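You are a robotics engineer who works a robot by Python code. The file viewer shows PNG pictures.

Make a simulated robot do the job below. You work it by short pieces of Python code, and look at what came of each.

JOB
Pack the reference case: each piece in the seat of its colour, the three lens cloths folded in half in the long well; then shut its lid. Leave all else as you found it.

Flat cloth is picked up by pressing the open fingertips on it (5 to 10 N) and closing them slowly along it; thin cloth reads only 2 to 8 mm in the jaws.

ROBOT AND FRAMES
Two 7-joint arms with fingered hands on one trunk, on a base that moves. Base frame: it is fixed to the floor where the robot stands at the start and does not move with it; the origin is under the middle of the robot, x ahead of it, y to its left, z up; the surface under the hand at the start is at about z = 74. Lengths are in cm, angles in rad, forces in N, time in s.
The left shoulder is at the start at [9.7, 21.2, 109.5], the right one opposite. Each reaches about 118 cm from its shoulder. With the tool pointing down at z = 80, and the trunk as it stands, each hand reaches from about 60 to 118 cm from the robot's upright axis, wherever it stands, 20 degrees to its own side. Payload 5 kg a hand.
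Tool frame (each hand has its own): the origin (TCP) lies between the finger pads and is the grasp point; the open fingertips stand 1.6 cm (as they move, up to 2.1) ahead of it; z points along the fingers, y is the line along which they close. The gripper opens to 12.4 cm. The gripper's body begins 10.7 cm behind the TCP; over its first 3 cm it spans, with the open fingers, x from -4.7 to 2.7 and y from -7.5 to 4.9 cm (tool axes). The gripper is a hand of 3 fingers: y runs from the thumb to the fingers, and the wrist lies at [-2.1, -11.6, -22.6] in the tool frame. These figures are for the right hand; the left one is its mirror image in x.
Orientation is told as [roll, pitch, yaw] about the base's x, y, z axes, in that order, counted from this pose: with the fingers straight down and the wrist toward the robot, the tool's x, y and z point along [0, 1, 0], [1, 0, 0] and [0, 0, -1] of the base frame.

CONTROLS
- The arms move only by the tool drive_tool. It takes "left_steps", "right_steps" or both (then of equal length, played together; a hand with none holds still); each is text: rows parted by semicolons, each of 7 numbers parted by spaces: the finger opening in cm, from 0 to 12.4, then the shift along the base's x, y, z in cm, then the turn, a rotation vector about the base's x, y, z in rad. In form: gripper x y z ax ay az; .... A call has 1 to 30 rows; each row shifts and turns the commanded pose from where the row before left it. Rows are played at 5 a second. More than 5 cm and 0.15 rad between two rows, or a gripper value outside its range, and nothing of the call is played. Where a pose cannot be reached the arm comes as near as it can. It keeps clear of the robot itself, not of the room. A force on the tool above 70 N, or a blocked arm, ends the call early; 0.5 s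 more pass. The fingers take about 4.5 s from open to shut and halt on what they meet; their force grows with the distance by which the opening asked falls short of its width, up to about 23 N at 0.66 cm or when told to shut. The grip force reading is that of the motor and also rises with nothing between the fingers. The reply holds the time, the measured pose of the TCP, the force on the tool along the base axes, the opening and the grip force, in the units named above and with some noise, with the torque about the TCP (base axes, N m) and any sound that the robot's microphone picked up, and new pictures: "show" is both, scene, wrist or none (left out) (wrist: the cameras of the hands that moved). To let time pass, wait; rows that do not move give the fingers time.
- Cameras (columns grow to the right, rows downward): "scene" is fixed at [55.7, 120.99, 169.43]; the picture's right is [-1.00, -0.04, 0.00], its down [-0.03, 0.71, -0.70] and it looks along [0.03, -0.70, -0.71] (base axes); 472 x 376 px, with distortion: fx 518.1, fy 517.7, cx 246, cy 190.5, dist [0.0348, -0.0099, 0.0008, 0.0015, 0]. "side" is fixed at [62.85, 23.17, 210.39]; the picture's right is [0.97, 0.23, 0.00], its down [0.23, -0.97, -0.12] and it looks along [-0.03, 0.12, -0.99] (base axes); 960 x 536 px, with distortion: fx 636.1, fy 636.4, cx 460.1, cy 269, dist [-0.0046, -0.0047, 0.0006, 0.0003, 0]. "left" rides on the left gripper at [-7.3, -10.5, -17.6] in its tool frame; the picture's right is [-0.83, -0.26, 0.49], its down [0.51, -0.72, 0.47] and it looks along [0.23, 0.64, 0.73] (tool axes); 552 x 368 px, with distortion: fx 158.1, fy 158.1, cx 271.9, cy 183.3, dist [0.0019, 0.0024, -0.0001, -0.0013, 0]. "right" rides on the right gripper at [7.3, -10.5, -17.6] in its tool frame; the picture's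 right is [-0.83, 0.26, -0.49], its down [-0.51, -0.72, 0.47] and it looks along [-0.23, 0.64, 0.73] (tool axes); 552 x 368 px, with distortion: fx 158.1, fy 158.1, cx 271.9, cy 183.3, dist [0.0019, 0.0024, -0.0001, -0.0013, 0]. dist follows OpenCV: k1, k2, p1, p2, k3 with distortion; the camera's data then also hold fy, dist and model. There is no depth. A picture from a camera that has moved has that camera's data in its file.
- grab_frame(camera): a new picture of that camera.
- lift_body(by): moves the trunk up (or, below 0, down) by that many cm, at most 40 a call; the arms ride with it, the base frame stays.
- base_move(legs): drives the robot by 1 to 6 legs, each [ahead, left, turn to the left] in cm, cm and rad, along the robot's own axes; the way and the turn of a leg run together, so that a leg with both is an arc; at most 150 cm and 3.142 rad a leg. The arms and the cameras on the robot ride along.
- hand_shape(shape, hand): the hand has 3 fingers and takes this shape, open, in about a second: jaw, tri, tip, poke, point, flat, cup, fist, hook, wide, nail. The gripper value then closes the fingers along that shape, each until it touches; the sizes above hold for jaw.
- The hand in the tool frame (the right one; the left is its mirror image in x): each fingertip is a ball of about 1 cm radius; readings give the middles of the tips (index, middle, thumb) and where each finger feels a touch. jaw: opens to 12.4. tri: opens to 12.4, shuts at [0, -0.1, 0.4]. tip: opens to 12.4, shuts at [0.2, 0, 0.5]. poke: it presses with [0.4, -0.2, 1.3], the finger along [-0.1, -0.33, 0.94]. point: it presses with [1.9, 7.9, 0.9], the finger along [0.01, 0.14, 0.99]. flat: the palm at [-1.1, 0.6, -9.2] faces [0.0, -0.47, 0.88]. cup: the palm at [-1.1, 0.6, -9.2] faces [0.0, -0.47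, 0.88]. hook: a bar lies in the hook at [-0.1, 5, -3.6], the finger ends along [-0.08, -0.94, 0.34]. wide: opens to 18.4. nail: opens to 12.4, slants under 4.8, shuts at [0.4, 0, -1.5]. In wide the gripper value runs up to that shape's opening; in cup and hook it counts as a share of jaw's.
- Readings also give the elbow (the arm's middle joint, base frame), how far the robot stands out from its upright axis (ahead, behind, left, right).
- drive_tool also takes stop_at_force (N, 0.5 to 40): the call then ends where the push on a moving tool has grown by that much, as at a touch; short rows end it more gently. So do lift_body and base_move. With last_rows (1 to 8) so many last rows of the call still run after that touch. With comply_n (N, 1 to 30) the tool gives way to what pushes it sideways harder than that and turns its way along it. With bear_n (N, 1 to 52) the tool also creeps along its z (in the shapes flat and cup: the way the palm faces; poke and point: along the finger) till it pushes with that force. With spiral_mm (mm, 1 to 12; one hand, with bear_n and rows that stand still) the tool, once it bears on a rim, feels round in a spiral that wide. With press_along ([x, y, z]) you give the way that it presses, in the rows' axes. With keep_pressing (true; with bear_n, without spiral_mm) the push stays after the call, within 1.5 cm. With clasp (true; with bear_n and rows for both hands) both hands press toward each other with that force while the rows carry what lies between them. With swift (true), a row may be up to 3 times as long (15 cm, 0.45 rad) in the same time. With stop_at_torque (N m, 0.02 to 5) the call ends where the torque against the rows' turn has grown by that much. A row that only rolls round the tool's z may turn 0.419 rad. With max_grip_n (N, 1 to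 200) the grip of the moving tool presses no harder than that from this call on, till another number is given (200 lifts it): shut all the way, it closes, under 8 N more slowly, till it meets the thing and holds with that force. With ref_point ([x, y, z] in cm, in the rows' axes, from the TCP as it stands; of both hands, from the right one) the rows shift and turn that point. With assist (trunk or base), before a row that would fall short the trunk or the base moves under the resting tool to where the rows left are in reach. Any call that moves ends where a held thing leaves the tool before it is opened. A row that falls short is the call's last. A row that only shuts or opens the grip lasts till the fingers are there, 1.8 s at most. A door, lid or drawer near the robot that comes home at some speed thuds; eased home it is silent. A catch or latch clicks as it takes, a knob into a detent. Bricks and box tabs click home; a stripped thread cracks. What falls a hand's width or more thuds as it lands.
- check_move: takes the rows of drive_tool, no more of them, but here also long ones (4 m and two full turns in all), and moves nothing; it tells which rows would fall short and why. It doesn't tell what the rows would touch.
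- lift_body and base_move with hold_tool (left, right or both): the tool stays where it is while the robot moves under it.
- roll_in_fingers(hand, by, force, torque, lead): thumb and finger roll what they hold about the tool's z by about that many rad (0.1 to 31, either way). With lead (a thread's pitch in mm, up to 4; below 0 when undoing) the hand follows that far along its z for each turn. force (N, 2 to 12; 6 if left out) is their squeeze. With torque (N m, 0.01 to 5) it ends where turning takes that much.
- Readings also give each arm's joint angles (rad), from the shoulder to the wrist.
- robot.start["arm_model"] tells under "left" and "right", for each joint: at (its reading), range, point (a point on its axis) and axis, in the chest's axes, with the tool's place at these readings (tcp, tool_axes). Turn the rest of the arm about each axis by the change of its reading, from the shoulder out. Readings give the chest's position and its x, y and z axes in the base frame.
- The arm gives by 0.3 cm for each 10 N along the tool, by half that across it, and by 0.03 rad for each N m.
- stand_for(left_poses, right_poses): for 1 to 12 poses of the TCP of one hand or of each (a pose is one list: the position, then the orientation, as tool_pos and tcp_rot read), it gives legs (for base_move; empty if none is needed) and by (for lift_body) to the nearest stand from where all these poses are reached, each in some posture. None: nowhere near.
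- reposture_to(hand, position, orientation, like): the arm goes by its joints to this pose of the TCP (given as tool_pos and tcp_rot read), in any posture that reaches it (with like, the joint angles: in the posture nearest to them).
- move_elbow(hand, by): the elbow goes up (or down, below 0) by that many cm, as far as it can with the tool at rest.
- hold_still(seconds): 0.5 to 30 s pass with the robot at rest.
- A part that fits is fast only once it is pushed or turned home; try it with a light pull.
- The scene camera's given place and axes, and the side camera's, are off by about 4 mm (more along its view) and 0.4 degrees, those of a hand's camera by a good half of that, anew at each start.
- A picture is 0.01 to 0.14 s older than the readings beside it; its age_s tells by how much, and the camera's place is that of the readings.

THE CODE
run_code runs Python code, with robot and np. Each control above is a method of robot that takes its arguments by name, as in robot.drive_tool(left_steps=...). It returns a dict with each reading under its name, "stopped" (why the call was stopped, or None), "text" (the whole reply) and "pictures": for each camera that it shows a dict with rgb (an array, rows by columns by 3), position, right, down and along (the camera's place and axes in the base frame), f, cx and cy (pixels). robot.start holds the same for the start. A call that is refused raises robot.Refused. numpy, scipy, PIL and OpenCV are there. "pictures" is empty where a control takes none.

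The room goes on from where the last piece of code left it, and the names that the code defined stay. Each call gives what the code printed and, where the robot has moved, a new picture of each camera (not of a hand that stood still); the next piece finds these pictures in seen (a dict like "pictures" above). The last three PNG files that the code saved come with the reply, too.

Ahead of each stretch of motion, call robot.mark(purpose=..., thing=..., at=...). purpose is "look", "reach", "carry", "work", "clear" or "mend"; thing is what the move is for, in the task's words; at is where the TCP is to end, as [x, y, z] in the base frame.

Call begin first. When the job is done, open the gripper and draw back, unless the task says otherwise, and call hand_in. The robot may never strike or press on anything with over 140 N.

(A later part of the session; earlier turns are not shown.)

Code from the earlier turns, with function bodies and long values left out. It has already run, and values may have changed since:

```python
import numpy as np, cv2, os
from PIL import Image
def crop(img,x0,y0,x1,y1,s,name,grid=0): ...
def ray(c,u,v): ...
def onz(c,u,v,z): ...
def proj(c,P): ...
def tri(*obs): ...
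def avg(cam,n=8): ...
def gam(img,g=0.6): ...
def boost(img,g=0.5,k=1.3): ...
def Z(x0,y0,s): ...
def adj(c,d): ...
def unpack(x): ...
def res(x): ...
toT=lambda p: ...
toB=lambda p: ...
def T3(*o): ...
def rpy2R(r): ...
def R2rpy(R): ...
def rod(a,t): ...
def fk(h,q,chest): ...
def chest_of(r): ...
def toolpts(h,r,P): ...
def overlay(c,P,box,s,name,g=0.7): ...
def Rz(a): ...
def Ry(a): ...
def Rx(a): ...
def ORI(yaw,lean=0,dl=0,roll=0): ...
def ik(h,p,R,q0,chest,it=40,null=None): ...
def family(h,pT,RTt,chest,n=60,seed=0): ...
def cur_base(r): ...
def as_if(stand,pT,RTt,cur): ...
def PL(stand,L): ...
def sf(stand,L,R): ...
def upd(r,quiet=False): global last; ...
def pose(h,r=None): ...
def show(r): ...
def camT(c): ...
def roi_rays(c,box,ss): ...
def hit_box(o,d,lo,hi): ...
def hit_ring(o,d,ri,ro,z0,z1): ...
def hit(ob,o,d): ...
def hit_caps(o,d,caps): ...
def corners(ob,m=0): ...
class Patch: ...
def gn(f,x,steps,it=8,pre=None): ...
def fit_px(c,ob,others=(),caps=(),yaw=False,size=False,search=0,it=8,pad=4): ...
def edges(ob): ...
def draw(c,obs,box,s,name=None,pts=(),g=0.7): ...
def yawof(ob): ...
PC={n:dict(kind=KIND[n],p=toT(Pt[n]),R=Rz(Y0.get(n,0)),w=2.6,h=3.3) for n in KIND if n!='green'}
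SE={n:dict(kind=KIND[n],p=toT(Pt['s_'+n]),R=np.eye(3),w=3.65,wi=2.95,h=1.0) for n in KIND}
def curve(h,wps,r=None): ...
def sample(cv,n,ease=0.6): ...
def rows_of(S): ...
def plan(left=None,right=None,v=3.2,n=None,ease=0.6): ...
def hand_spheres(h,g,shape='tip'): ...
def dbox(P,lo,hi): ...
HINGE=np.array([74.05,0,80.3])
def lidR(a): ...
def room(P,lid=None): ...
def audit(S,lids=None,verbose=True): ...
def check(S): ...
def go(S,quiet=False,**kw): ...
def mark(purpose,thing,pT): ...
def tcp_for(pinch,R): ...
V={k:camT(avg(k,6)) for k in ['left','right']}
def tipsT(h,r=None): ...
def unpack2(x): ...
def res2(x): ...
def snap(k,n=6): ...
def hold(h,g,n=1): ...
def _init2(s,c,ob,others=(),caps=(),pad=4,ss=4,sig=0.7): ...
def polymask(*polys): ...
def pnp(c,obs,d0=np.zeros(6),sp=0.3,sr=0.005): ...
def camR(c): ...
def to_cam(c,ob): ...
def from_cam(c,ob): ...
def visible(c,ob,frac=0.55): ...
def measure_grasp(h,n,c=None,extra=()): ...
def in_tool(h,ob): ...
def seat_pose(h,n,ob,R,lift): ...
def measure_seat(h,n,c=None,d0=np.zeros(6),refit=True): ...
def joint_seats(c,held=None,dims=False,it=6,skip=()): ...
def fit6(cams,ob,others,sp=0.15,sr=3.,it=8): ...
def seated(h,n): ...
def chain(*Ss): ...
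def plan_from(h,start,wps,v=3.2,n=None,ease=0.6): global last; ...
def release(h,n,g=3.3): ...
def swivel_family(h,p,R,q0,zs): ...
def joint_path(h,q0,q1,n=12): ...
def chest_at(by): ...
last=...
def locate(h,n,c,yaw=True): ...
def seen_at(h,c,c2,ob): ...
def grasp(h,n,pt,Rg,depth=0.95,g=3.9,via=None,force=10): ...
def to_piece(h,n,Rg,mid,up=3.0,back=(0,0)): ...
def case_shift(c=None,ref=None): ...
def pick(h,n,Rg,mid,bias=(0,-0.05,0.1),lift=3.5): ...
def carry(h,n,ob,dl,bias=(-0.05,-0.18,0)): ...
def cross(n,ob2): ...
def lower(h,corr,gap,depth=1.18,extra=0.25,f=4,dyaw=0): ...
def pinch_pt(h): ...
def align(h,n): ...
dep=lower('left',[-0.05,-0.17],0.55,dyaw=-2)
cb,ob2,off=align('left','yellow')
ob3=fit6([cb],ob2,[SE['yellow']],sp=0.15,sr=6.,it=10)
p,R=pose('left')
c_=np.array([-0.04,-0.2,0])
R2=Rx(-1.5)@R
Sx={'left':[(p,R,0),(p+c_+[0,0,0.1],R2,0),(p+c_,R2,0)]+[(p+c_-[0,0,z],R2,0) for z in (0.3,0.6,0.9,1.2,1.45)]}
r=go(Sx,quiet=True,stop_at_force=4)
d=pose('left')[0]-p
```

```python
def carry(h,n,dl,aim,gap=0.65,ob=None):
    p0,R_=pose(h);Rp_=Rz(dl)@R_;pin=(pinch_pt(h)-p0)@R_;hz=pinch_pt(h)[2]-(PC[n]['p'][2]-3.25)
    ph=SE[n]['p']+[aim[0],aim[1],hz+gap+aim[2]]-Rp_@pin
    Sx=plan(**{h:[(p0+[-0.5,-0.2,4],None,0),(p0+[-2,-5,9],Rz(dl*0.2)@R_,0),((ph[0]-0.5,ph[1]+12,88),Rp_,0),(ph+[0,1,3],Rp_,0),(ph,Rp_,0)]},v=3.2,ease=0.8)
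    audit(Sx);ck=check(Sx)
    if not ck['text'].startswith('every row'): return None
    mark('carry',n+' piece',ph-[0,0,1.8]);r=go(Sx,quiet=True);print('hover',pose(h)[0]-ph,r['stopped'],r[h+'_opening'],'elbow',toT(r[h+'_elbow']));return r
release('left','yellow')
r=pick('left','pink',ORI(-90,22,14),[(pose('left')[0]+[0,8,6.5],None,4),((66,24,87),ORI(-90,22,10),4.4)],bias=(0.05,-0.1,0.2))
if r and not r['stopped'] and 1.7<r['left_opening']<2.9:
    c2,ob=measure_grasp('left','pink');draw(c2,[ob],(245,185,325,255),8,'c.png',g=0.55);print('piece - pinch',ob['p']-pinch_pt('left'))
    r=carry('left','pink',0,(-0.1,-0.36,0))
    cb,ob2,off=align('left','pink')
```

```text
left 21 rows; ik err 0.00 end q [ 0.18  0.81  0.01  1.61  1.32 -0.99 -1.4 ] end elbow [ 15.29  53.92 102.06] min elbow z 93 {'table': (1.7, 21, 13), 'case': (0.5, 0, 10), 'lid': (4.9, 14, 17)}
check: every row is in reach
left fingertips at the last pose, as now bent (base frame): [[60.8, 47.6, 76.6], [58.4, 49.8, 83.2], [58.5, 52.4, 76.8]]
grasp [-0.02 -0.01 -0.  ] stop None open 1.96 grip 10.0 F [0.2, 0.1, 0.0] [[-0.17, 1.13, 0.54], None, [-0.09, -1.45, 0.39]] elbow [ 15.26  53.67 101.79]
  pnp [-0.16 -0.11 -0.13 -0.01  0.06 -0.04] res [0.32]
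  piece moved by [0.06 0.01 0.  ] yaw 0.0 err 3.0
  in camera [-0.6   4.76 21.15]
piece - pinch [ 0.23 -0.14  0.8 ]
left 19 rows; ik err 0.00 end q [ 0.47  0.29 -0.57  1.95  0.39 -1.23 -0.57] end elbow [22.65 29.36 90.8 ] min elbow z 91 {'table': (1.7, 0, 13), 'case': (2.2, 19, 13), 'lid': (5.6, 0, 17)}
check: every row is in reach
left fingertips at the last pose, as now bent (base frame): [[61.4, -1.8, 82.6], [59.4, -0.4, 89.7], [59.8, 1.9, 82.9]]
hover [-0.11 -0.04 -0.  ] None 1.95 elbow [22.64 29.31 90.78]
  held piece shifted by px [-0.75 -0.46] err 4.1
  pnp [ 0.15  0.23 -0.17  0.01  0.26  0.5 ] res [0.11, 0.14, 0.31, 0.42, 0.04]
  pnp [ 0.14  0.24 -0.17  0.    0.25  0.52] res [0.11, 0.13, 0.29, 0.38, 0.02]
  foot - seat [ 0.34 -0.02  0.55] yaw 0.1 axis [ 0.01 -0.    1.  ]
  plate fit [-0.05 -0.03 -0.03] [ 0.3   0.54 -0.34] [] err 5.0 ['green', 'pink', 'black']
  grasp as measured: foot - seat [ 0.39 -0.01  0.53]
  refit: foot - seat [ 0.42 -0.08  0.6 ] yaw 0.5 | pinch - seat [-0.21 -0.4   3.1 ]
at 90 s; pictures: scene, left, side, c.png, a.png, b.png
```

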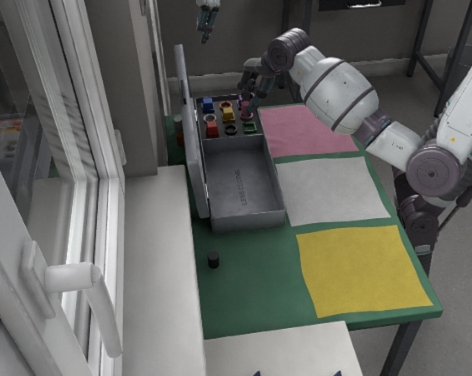

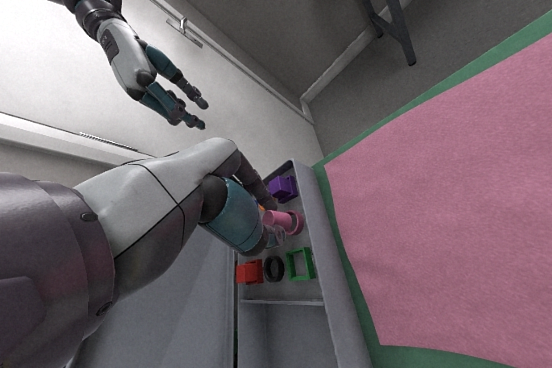

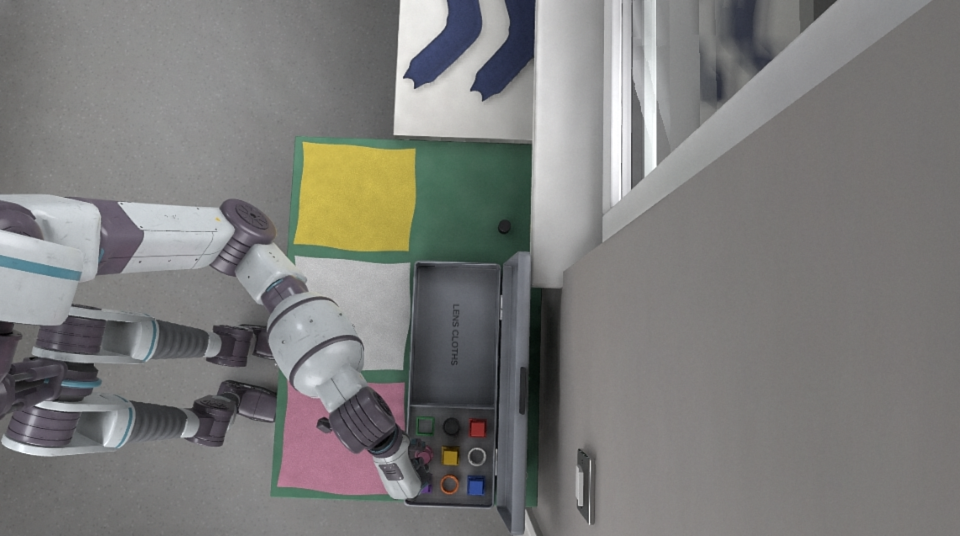

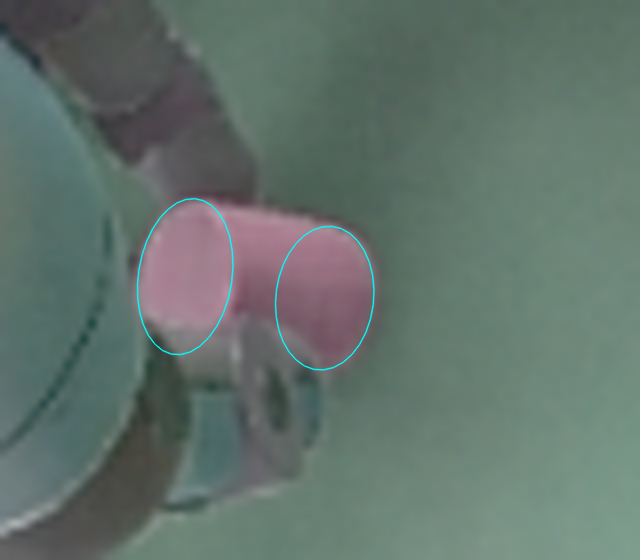

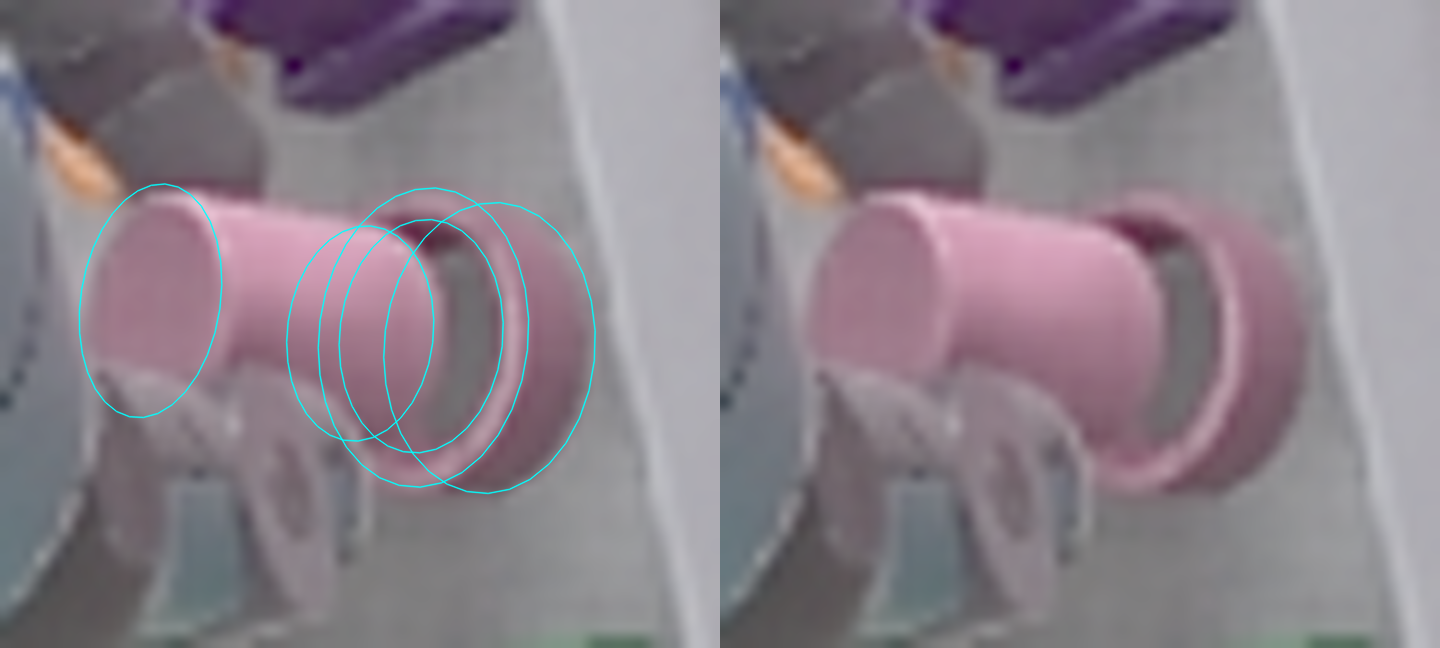

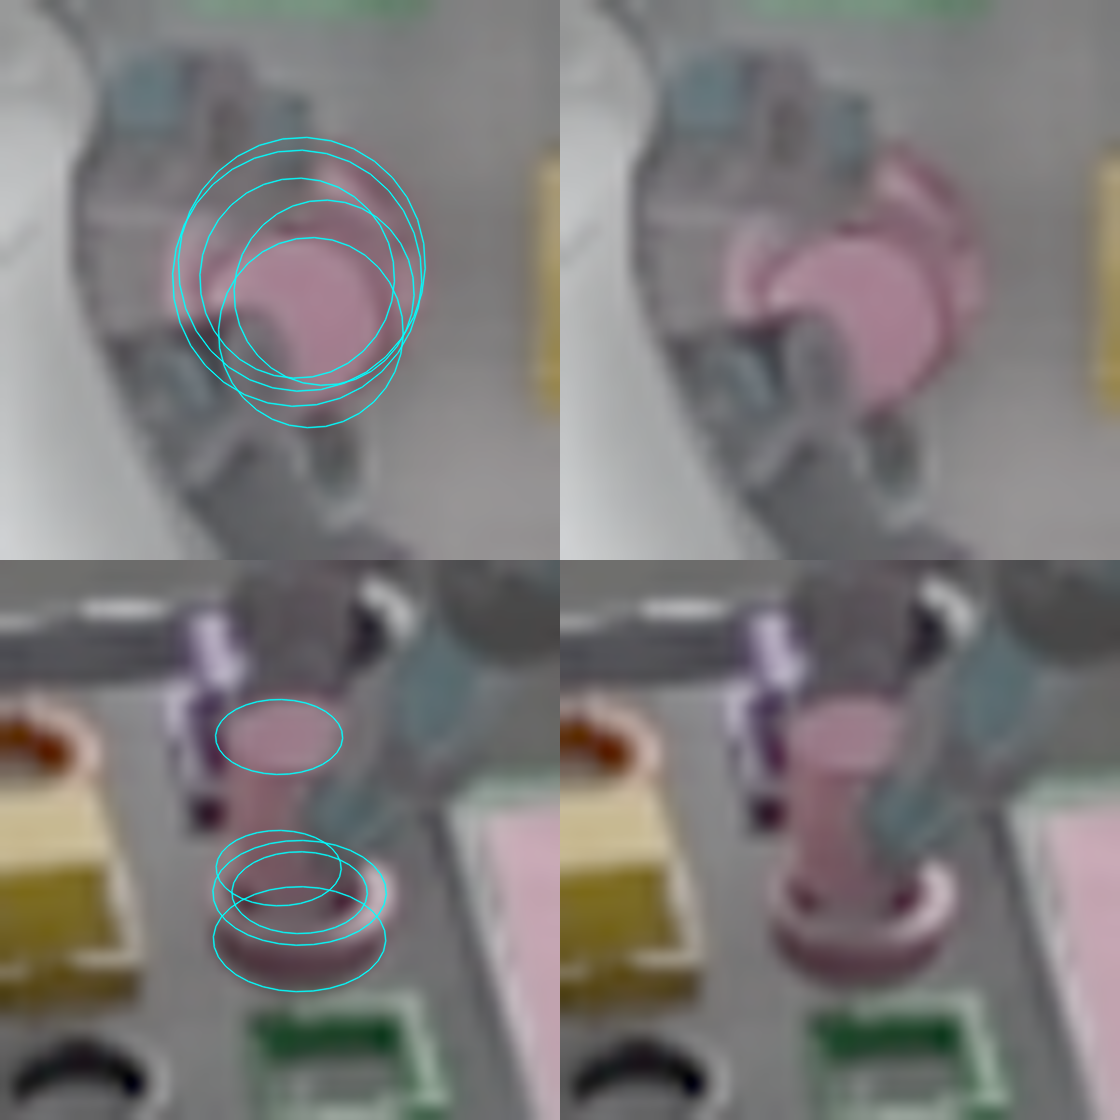

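```python
dep=lower('left',[-0.19,-0.09],0.75)
print('pinch - seat',pinch_pt('left')-SE['pink']['p'])
if dep>0.85:
    release('left','pink')
    r=pick('left','black',ORI(-90,22,10),[(pose('left')[0]+[1,8,6.5],None,4),((67,24,87),ORI(-90,22,10),4.4),((71,33,84.5),None,4.4)],bias=(0.15,-0.1,0.2))
    if r and not r['stopped'] and 1.7<r['left_opening']<2.9:
        c2,ob=measure_grasp('left','black');draw(c2,[ob],(245,185,325,255),8,'c.png',g=0.55);print('piece - pinch',ob['p']-pinch_pt('left'))
        r=carry('left','black',0,(-0.2,-0.42,0))
        cb,ob2,off=align('left','black')
else: cb,ob2,off=align('left','pink')
```

```text
lowered [-0.2  -0.05 -1.81] into the seat by 1.06 stop: stopped in row 8 (left hand): the force on the tool changed by as much as was asked; the commanded pose now lies on the row's line, as far along as the tool got F [0.92 0.02 1.6 ] open 1.95
pinch - seat [-0.39 -0.52  1.34]
left 22 rows; ik err 0.00 end q [ 0.4   0.78 -0.1   1.43  1.35 -1.06 -1.52] end elbow [ 22.13  51.21 101.86] min elbow z 90 {'sill': (2.1, 16, 17), 'table': (1.7, 22, 13), 'case': (0.4, 0, 13), 'lid': (0.9, 16, 17)}
check: every row is in reach
left fingertips at the last pose, as now bent (base frame): [[67.2, 47.4, 76.7], [64.9, 49.7, 83.5], [65.3, 52.5, 76.9]]
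grasp [-0.01 -0.04 -0.  ] stop None open 2.02 grip 9.9 F [0.2, 0.2, 0.1] [[-0.09, 1.0, 0.6], None, [0.07, -1.61, 0.38]] elbow [ 22.18  51.02 101.7 ]
  pnp [-0.21 -0.16 -0.12 -0.02  0.07 -0.06] res [0.38]
  piece moved by [0.06 0.01 0.  ] yaw 0.0 err 2.3
  in camera [-0.54  4.82 21.03]
piece - pinch [ 0.1  -0.22  0.74]
left 17 rows; ik err 0.00 end q [ 0.53  0.4  -0.51  1.87  0.61 -1.18 -0.72] end elbow [25.75 33.7  93.2 ] min elbow z 93 {'sill': (3.1, 3, 17), 'table': (1.7, 0, 13), 'case': (2.2, 17, 13), 'lid': (-0.1, 4, 17)}
check: every row is in reach
left fingertips at the last pose, as now bent (base frame): [[65.4, 4.6, 82.6], [63.4, 6.0, 89.8], [64.1, 8.4, 82.9]]
hover [0.07 0.01 0.03] None 2.02 elbow [25.57 33.34 93.  ]
  held piece shifted by px [-0.1   0.23] err 3.3
  pnp [ 0.11  0.1  -0.32 -0.06  0.39  0.58] res [0.08, 0.03, 0.04, 1.56, 0.45, 0.37]
  pnp [ 0.13  0.09 -0.44 -0.07  0.24  0.51] res [0.1, 0.05, 0.17, 2.3, 0.28, 0.19]
  foot - seat [ 0.33 -0.24  0.33] yaw 0.4 axis [0.01 0.   1.  ]
  plate fit [ 0.06 -0.05 -0.1 ] [-0.08 -0.03 -0.16] [] err 4.7 ['green', 'black', 'orange']
  grasp as measured: foot - seat [ 0.25 -0.19  0.43]
  refit: foot - seat [ 0.23 -0.18  0.39] yaw 0.6 | pinch - seat [-0.13 -0.42  3.18]
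at 104 s; pictures: scene, left, side, c.png, a.png, b.png
```

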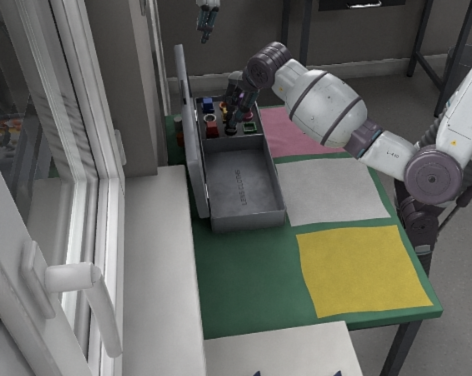

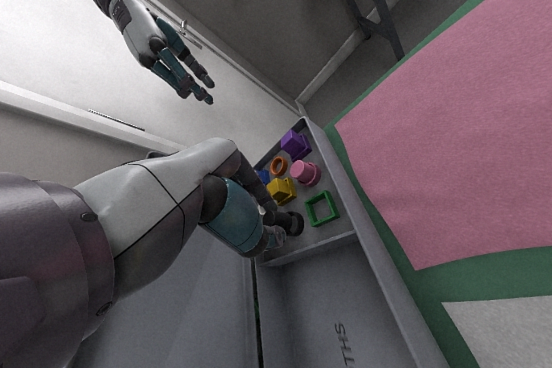

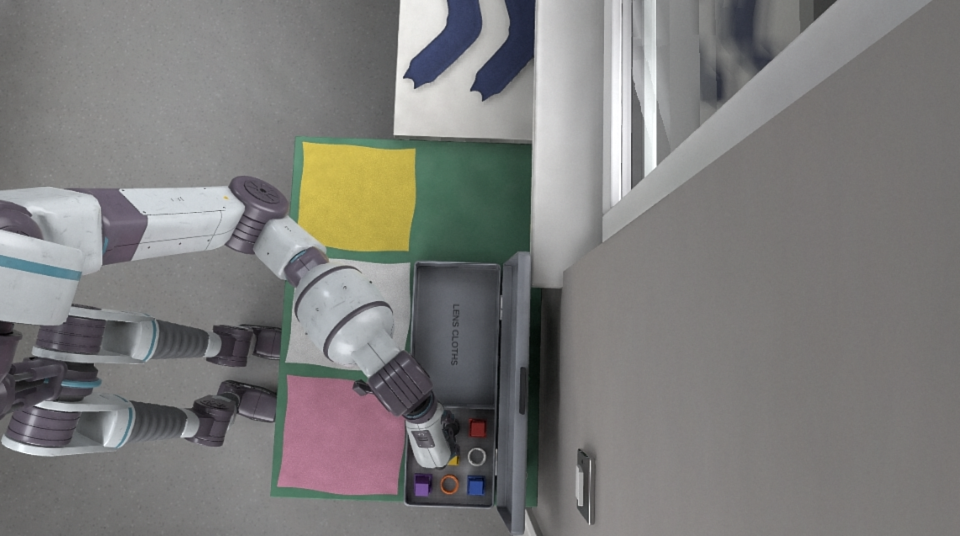

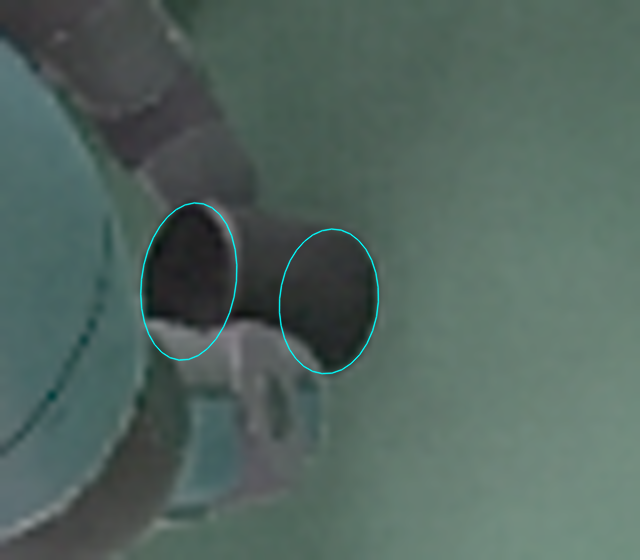

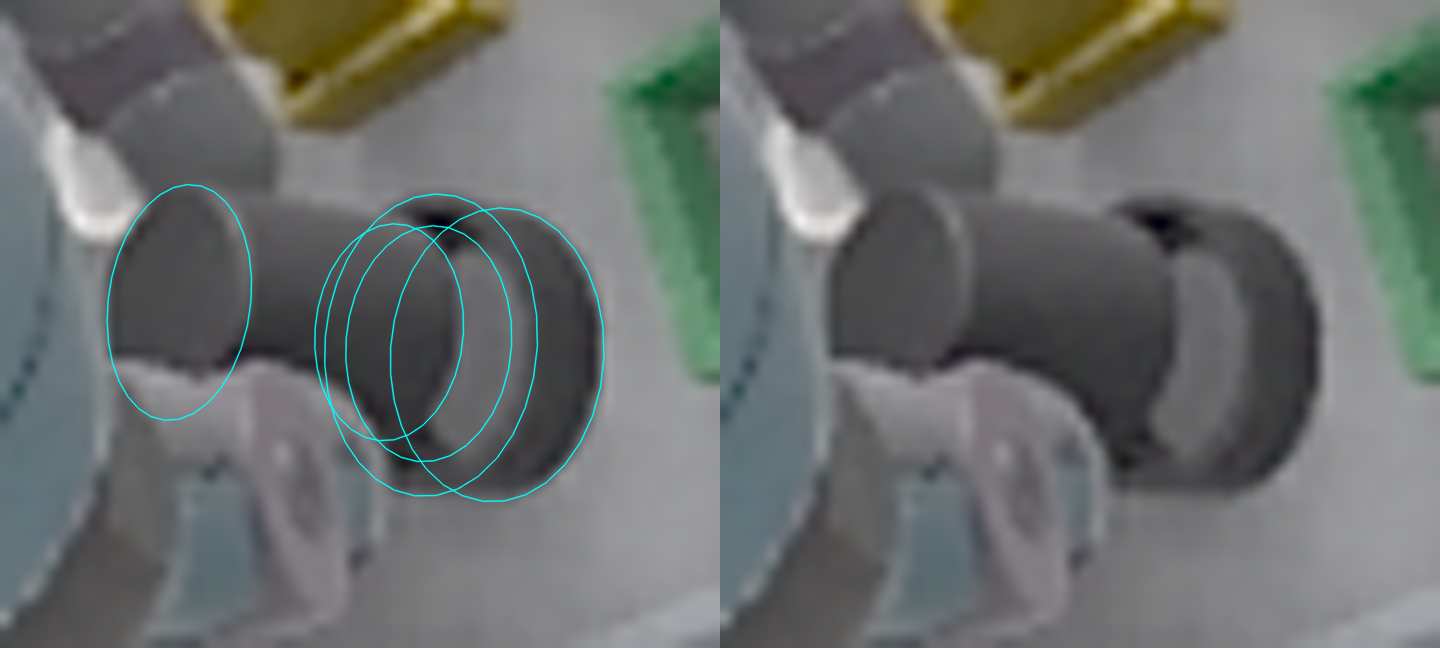

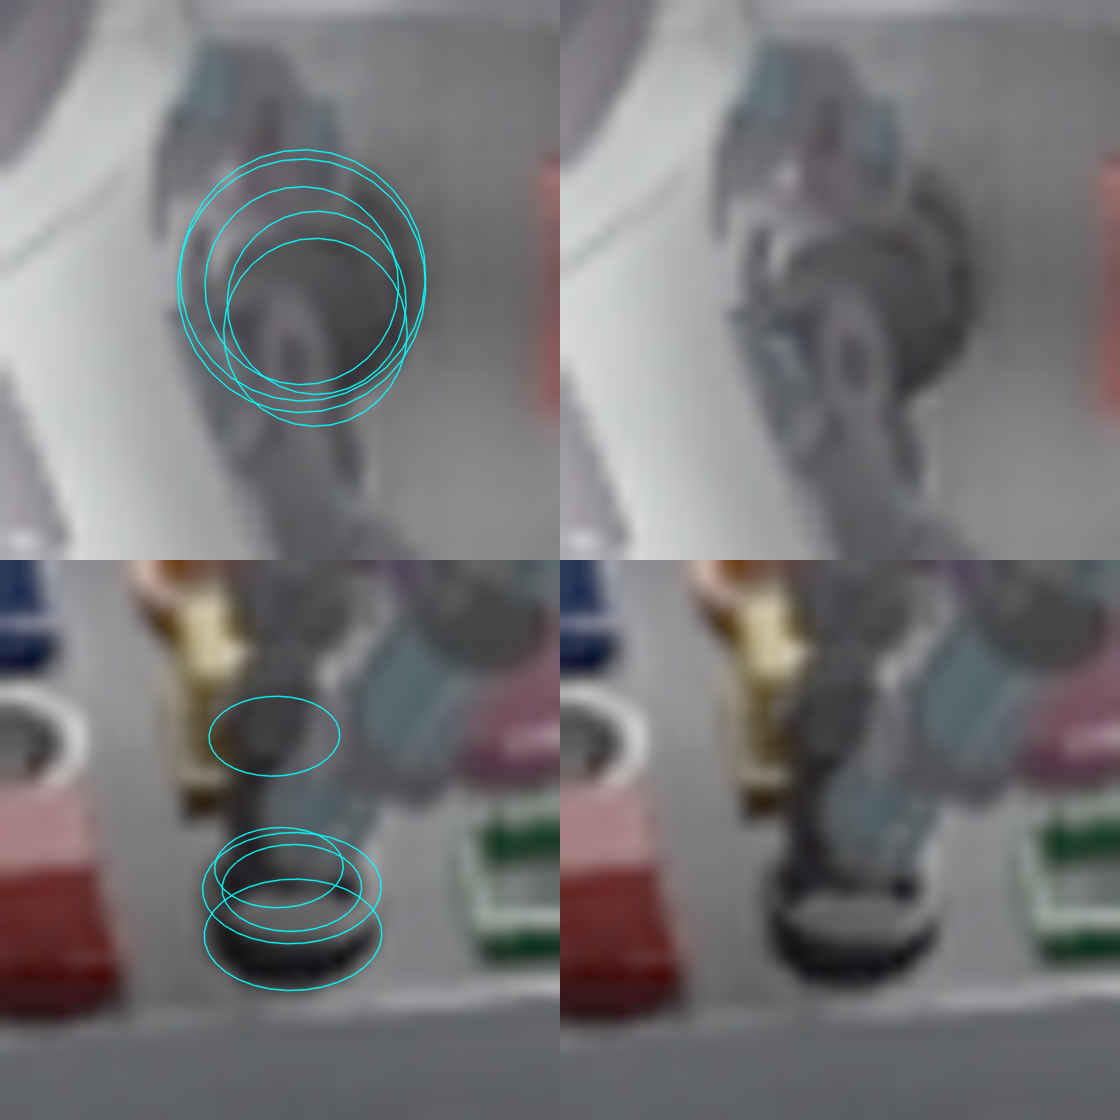

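```python
dep=lower('left',[-0.05,-0.04],0.65)
print('pinch - seat',pinch_pt('left')-SE['black']['p'])
crop(boost(snap('left')['rgb'],0.5,1.05),245,185,325,255,8,'a.png')
cD=snap('side',12)
Image.fromarray(np.concatenate([draw(dict(cD,rgb=V['side']['rgb']),[],(470,240,545,320),7),draw(cD,[],(470,240,545,320),7)],1)).save('b.png')
```

```text
lowered [-0.04 -0.01 -1.87] into the seat by 1.22 stop: stopped in row 8 (left hand): the force on the tool changed by as much as was asked; the commanded pose now lies on the row's line, as far along as the tool got F [0.92 1.04 1.1 ] open 2.08
pinch - seat [-0.17 -0.43  1.31]
at 106 s; pictures: scene, left, side, a.png, b.png
```

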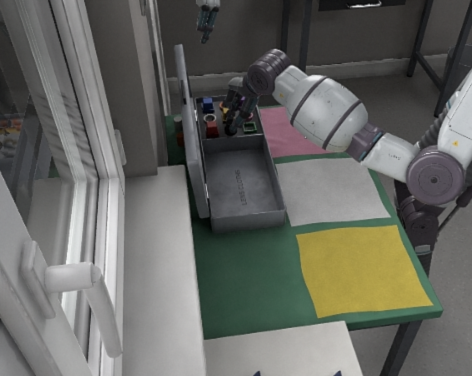

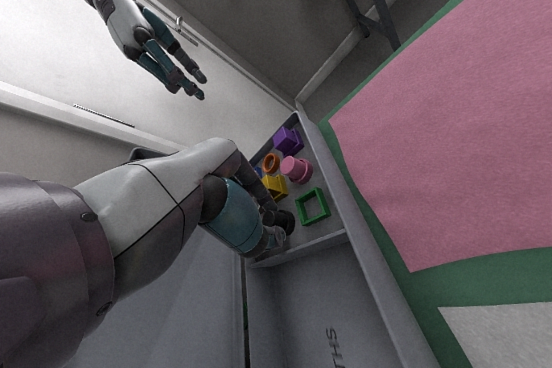

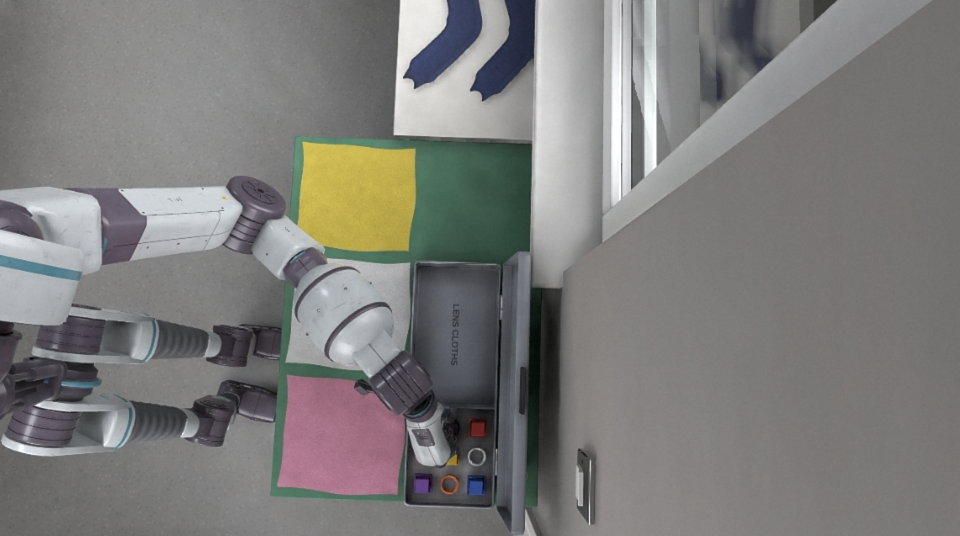

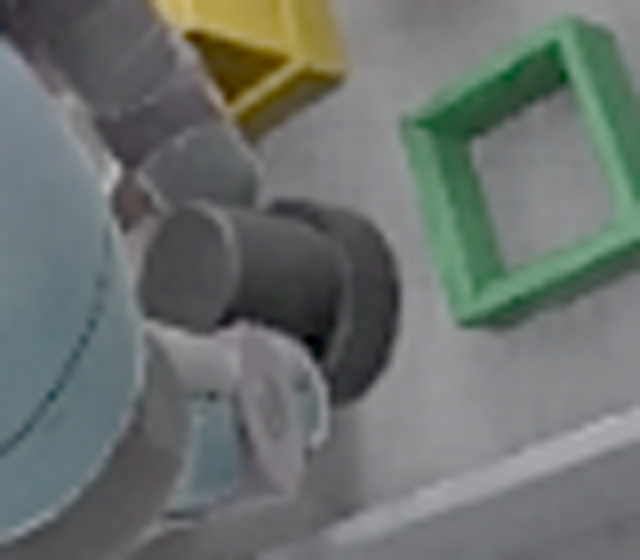

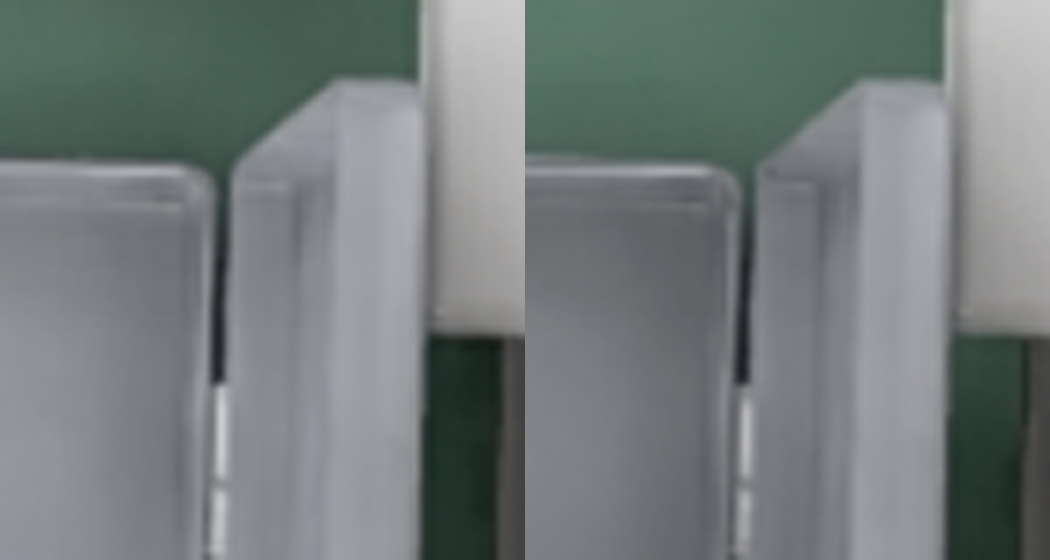

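```python
VL=20.0;BETA=4
def lid_pose(a,x=-16.65,z=1.12): return HINGE+Ry(a)@np.array([x,0,z])+[0,VL,0],ORI(0,90-a+BETA)
p,R=pose('left');pl,Rl=lid_pose(94.8);ph,_=lid_pose(94.8,-21.5)
Sx=plan_from('left',(p,R,3.3),[(p+[0,0,3.5],R,3.4),(p+[1,6,12],ORI(-62,20),4.2),((70,13,102),ORI(-22,8),5.5),(ph+[-1.2,-0.8,1.6],Rl,5.6),(ph,Rl,5.6)],ease=0.8)
audit(Sx)
S2={'left':[(*lid_pose(a),2.7) for a in np.linspace(94.8,30,14)]};al=list(np.linspace(94.8,30,14))
S3=chain(Sx,{'left':[Sx['left'][-1],(pl,Rl,5.6)]},S2);audit(S3,[95.6]*(len(Sx['left'])+1)+al[1:]);check(S3)
for a in (40,35,30):
  for lean in (10,14,18):
    for n,pt in (('white',(79.17,-14.83,77.5)),('green',(79,5,77.5))):
        Rg=ORI(90,lean);pg=tcp_for(np.array(pt)-[0,0,0.9],Rg);sp=hand_spheres('right',4.2);P=pg+sp[:,:3]@Rg.T;d=room(P,a)
        print(a,lean,n,{k:(round(float((d[k]-sp[:,3]).min()),1),int((d[k]-sp[:,3]).argmin())) for k in('wall','lid','case')},end=' | ')
    print()
```

```text
left 17 rows; ik err 0.00 end q [ 0.69  0.35  0.01  1.89  0.23 -1.72  0.24] end elbow [32.66 31.75 96.43] min elbow z 93 {'wall': (1.0, 17, 15), 'table': (5.9, 0, 13), 'case': (0.4, 0, 13), 'lid': (3.1, 17, 10)}
left 31 rows; ik err 0.00 end q [-0.18 -0.09  0.23  2.05 -0.35  0.14  0.36] end elbow [-9.39 19.88 90.01] min elbow z 89 {'wall': (1.0, 17, 15), 'sill': (3.4, 18, 13), 'table': (5.9, 0, 13), 'case': (0.4, 0, 13), 'lid': (0.2, 31, 10)}
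check: every row is in reach
left fingertips at the last pose, as now bent (base frame): [[56.4, 31.1, 90.8], [48.6, 31.0, 92.4], [54.4, 31.0, 87.3]]
40 10 white {'wall': (1.7, 0), 'lid': (1.0, 12), 'case': (2.7, 15)} | 40 10 green {'wall': (1.8, 0), 'lid': (0.8, 12), 'case': (2.6, 15)} | 
40 14 white {'wall': (3.3, 0), 'lid': (0.6, 16), 'case': (2.4, 15)} | 40 14 green {'wall': (3.4, 0), 'lid': (0.4, 12), 'case': (2.2, 15)} | 
40 18 white {'wall': (3.7, 17), 'lid': (0.1, 16), 'case': (2.1, 15)} | 40 18 green {'wall': (3.9, 17), 'lid': (-0.6, 8), 'case': (1.9, 15)} | 
35 10 white {'wall': (1.7, 0), 'lid': (1.1, 16), 'case': (2.7, 15)} | 35 10 green {'wall': (1.8, 0), 'lid': (0.9, 16), 'case': (2.6, 15)} | 
35 14 white {'wall': (3.3, 0), 'lid': (0.6, 16), 'case': (2.4, 15)} | 35 14 green {'wall': (3.4, 0), 'lid': (0.5, 16), 'case': (2.2, 15)} | 
35 18 white {'wall': (3.7, 17), 'lid': (0.1, 16), 'case': (2.1, 15)} | 35 18 green {'wall': (3.9, 17), 'lid': (0.0, 16), 'case': (1.9, 15)} | 
30 10 white {'wall': (1.7, 0), 'lid': (1.2, 16), 'case': (2.7, 15)} | 30 10 green {'wall': (1.8, 0), 'lid': (1.0, 16), 'case': (2.6, 15)} | 
30 14 white {'wall': (3.3, 0), 'lid': (0.7, 16), 'case': (2.4, 15)} | 30 14 green {'wall': (3.4, 0), 'lid': (0.5, 16), 'case': (2.2, 15)} | 
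30 18 white {'wall': (3.7, 17), 'lid': (0.2, 16), 'case': (2.1, 15)} | 30 18 green {'wall': (3.9, 17), 'lid': (0.1, 16), 'case': (1.9, 15)} |
at 106 s; pictures: scene, side
```

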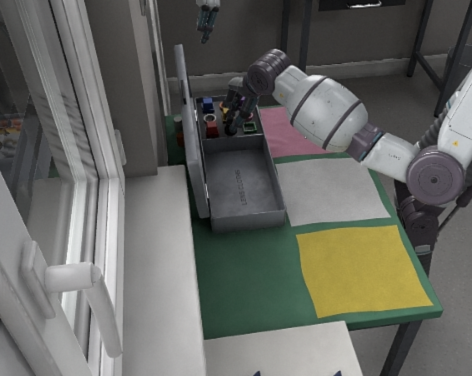

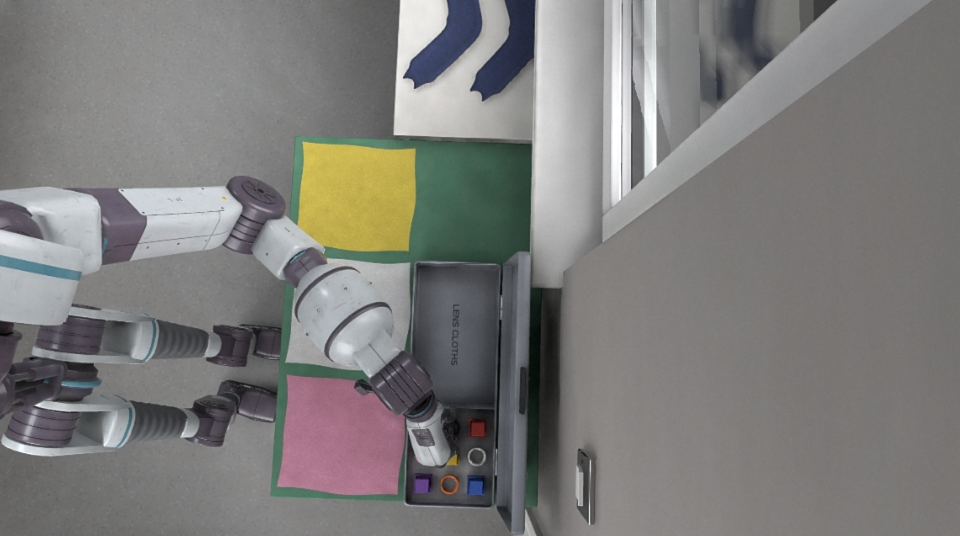

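```python
def lid_pose(a,x=-16.65,z=1.12):
    beta=np.interp(a,[36,95],[-10,9])
    return HINGE+Ry(a)@np.array([x,0,z])+[0,VL,0],ORI(0,90-a+beta,0,-15)
def safe(best,lim=0.0,ignore=()):
    bad=[(h,k,v) for h,b in best.items() for k,v in b.items() if v[0]<lim and (h,k) not in ignore]
    if bad: print('NOT CLEAR',bad)
    return not bad
p,R=pose('left');pl,Rl=lid_pose(94.8);ph,_=lid_pose(94.8,-20.8)
wp=[(p+[0,0,3.5],R,3.4),(p+[1,6,12],ORI(-62,20,0,-4),4.2),((70,13,101.5),ORI(-22,10,0,-12),5.2),(ph+[-1.2,-0.8,1.8],Rl,5.2),(ph,Rl,5.2)]
Sx=plan_from('left',(p,R,3.3),wp,ease=0.8)
al=list(np.linspace(94.8,36,12));S2={'left':[(*lid_pose(a),2.9) for a in al]}
S3=chain(Sx,{'left':[Sx['left'][-1],(pl,Rl,5.2)]},S2);audit(S3,[95.6]*(len(Sx['left'])+1)+al[1:]);ck=check(S3)
if safe(audit(Sx)) and ck['text'].startswith('every row'):
    release('left','black')
    Sx=plan(left=wp,ease=0.8);mark('reach','lid',pl);r=go(Sx)
    def lid_lines(a):
        L=[[(x,v,z) for v in np.linspace(-20.8,27.6,25)] for x,z in((-18,0),(-18,2.25),(0,0))]
        return np.concatenate([HINGE+np.array(l)@Ry(a).T for l in L])
    c=snap('left');draw(c,[],(120,100,420,330),4,'a.png',np.r_[lid_lines(95.6),tipsT('left')])
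    draw(snap('scene'),[],(150,60,270,220),6,'b.png',np.r_[lid_lines(95.6)[::2],tipsT('left')])
    draw(snap('side'),[],(440,230,570,350),7,'c.png',np.r_[lid_lines(95.6),tipsT('left')])
```

```text
left 30 rows; ik err 0.00 end q [-0.15  0.19  0.21  2.18  0.47 -0.4  -0.02] end elbow [-5.2  32.48 90.36] min elbow z 89 {'wall': (1.5, 18, 17), 'sill': (3.8, 19, 13), 'table': (5.9, 0, 13), 'case': (0.4, 0, 13), 'lid': (0.2, 30, 13)}
check: every row is in reach
left fingertips at the last pose, as now bent (base frame): [[57.7, 31.3, 91.8], [51.0, 33.3, 95.5], [54.8, 30.9, 89.1]]
left 18 rows; ik err 0.00 end q [ 0.6   0.34  0.14  1.91  0.44 -1.55  0.28] end elbow [28.9  32.51 94.39] min elbow z 92 {'wall': (1.5, 18, 17), 'table': (5.9, 0, 13), 'case': (0.4, 0, 13), 'lid': (2.2, 18, 10)}
t 111.5 stopped: None chest [0.87, -0.01, 135.62]
  left T [ 76.89  19.8  100.87] z [ 0.06 -0.26 -0.96] y [ 1.   -0.    0.07] F [0.2, 0.0, -0.2] open 4.97 grip 0.0 elbowT [29.09 32.13 94.29] q [0.602, 0.328, 0.147, 1.906, 0.436, -1.553, 0.276]
  right T [ 69.07 -36.99  92.07] z [ 0.24  0.   -0.97] y [-0.  1.  0.] F [-0.3, 0.5, 0.1] open 4.52 grip 0.0 elbowT [ 25.27 -60.65 128.1 ] q [1.613, 0.848, -1.717, 1.391, 2.169, -0.909, -1.614]
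  extra {"left joints allow a turn about the tool's z of": [3.665, -2.269], 'stops so far': 1}
at 111 s; pictures: scene, left, side, a.png, b.png, c.png
```

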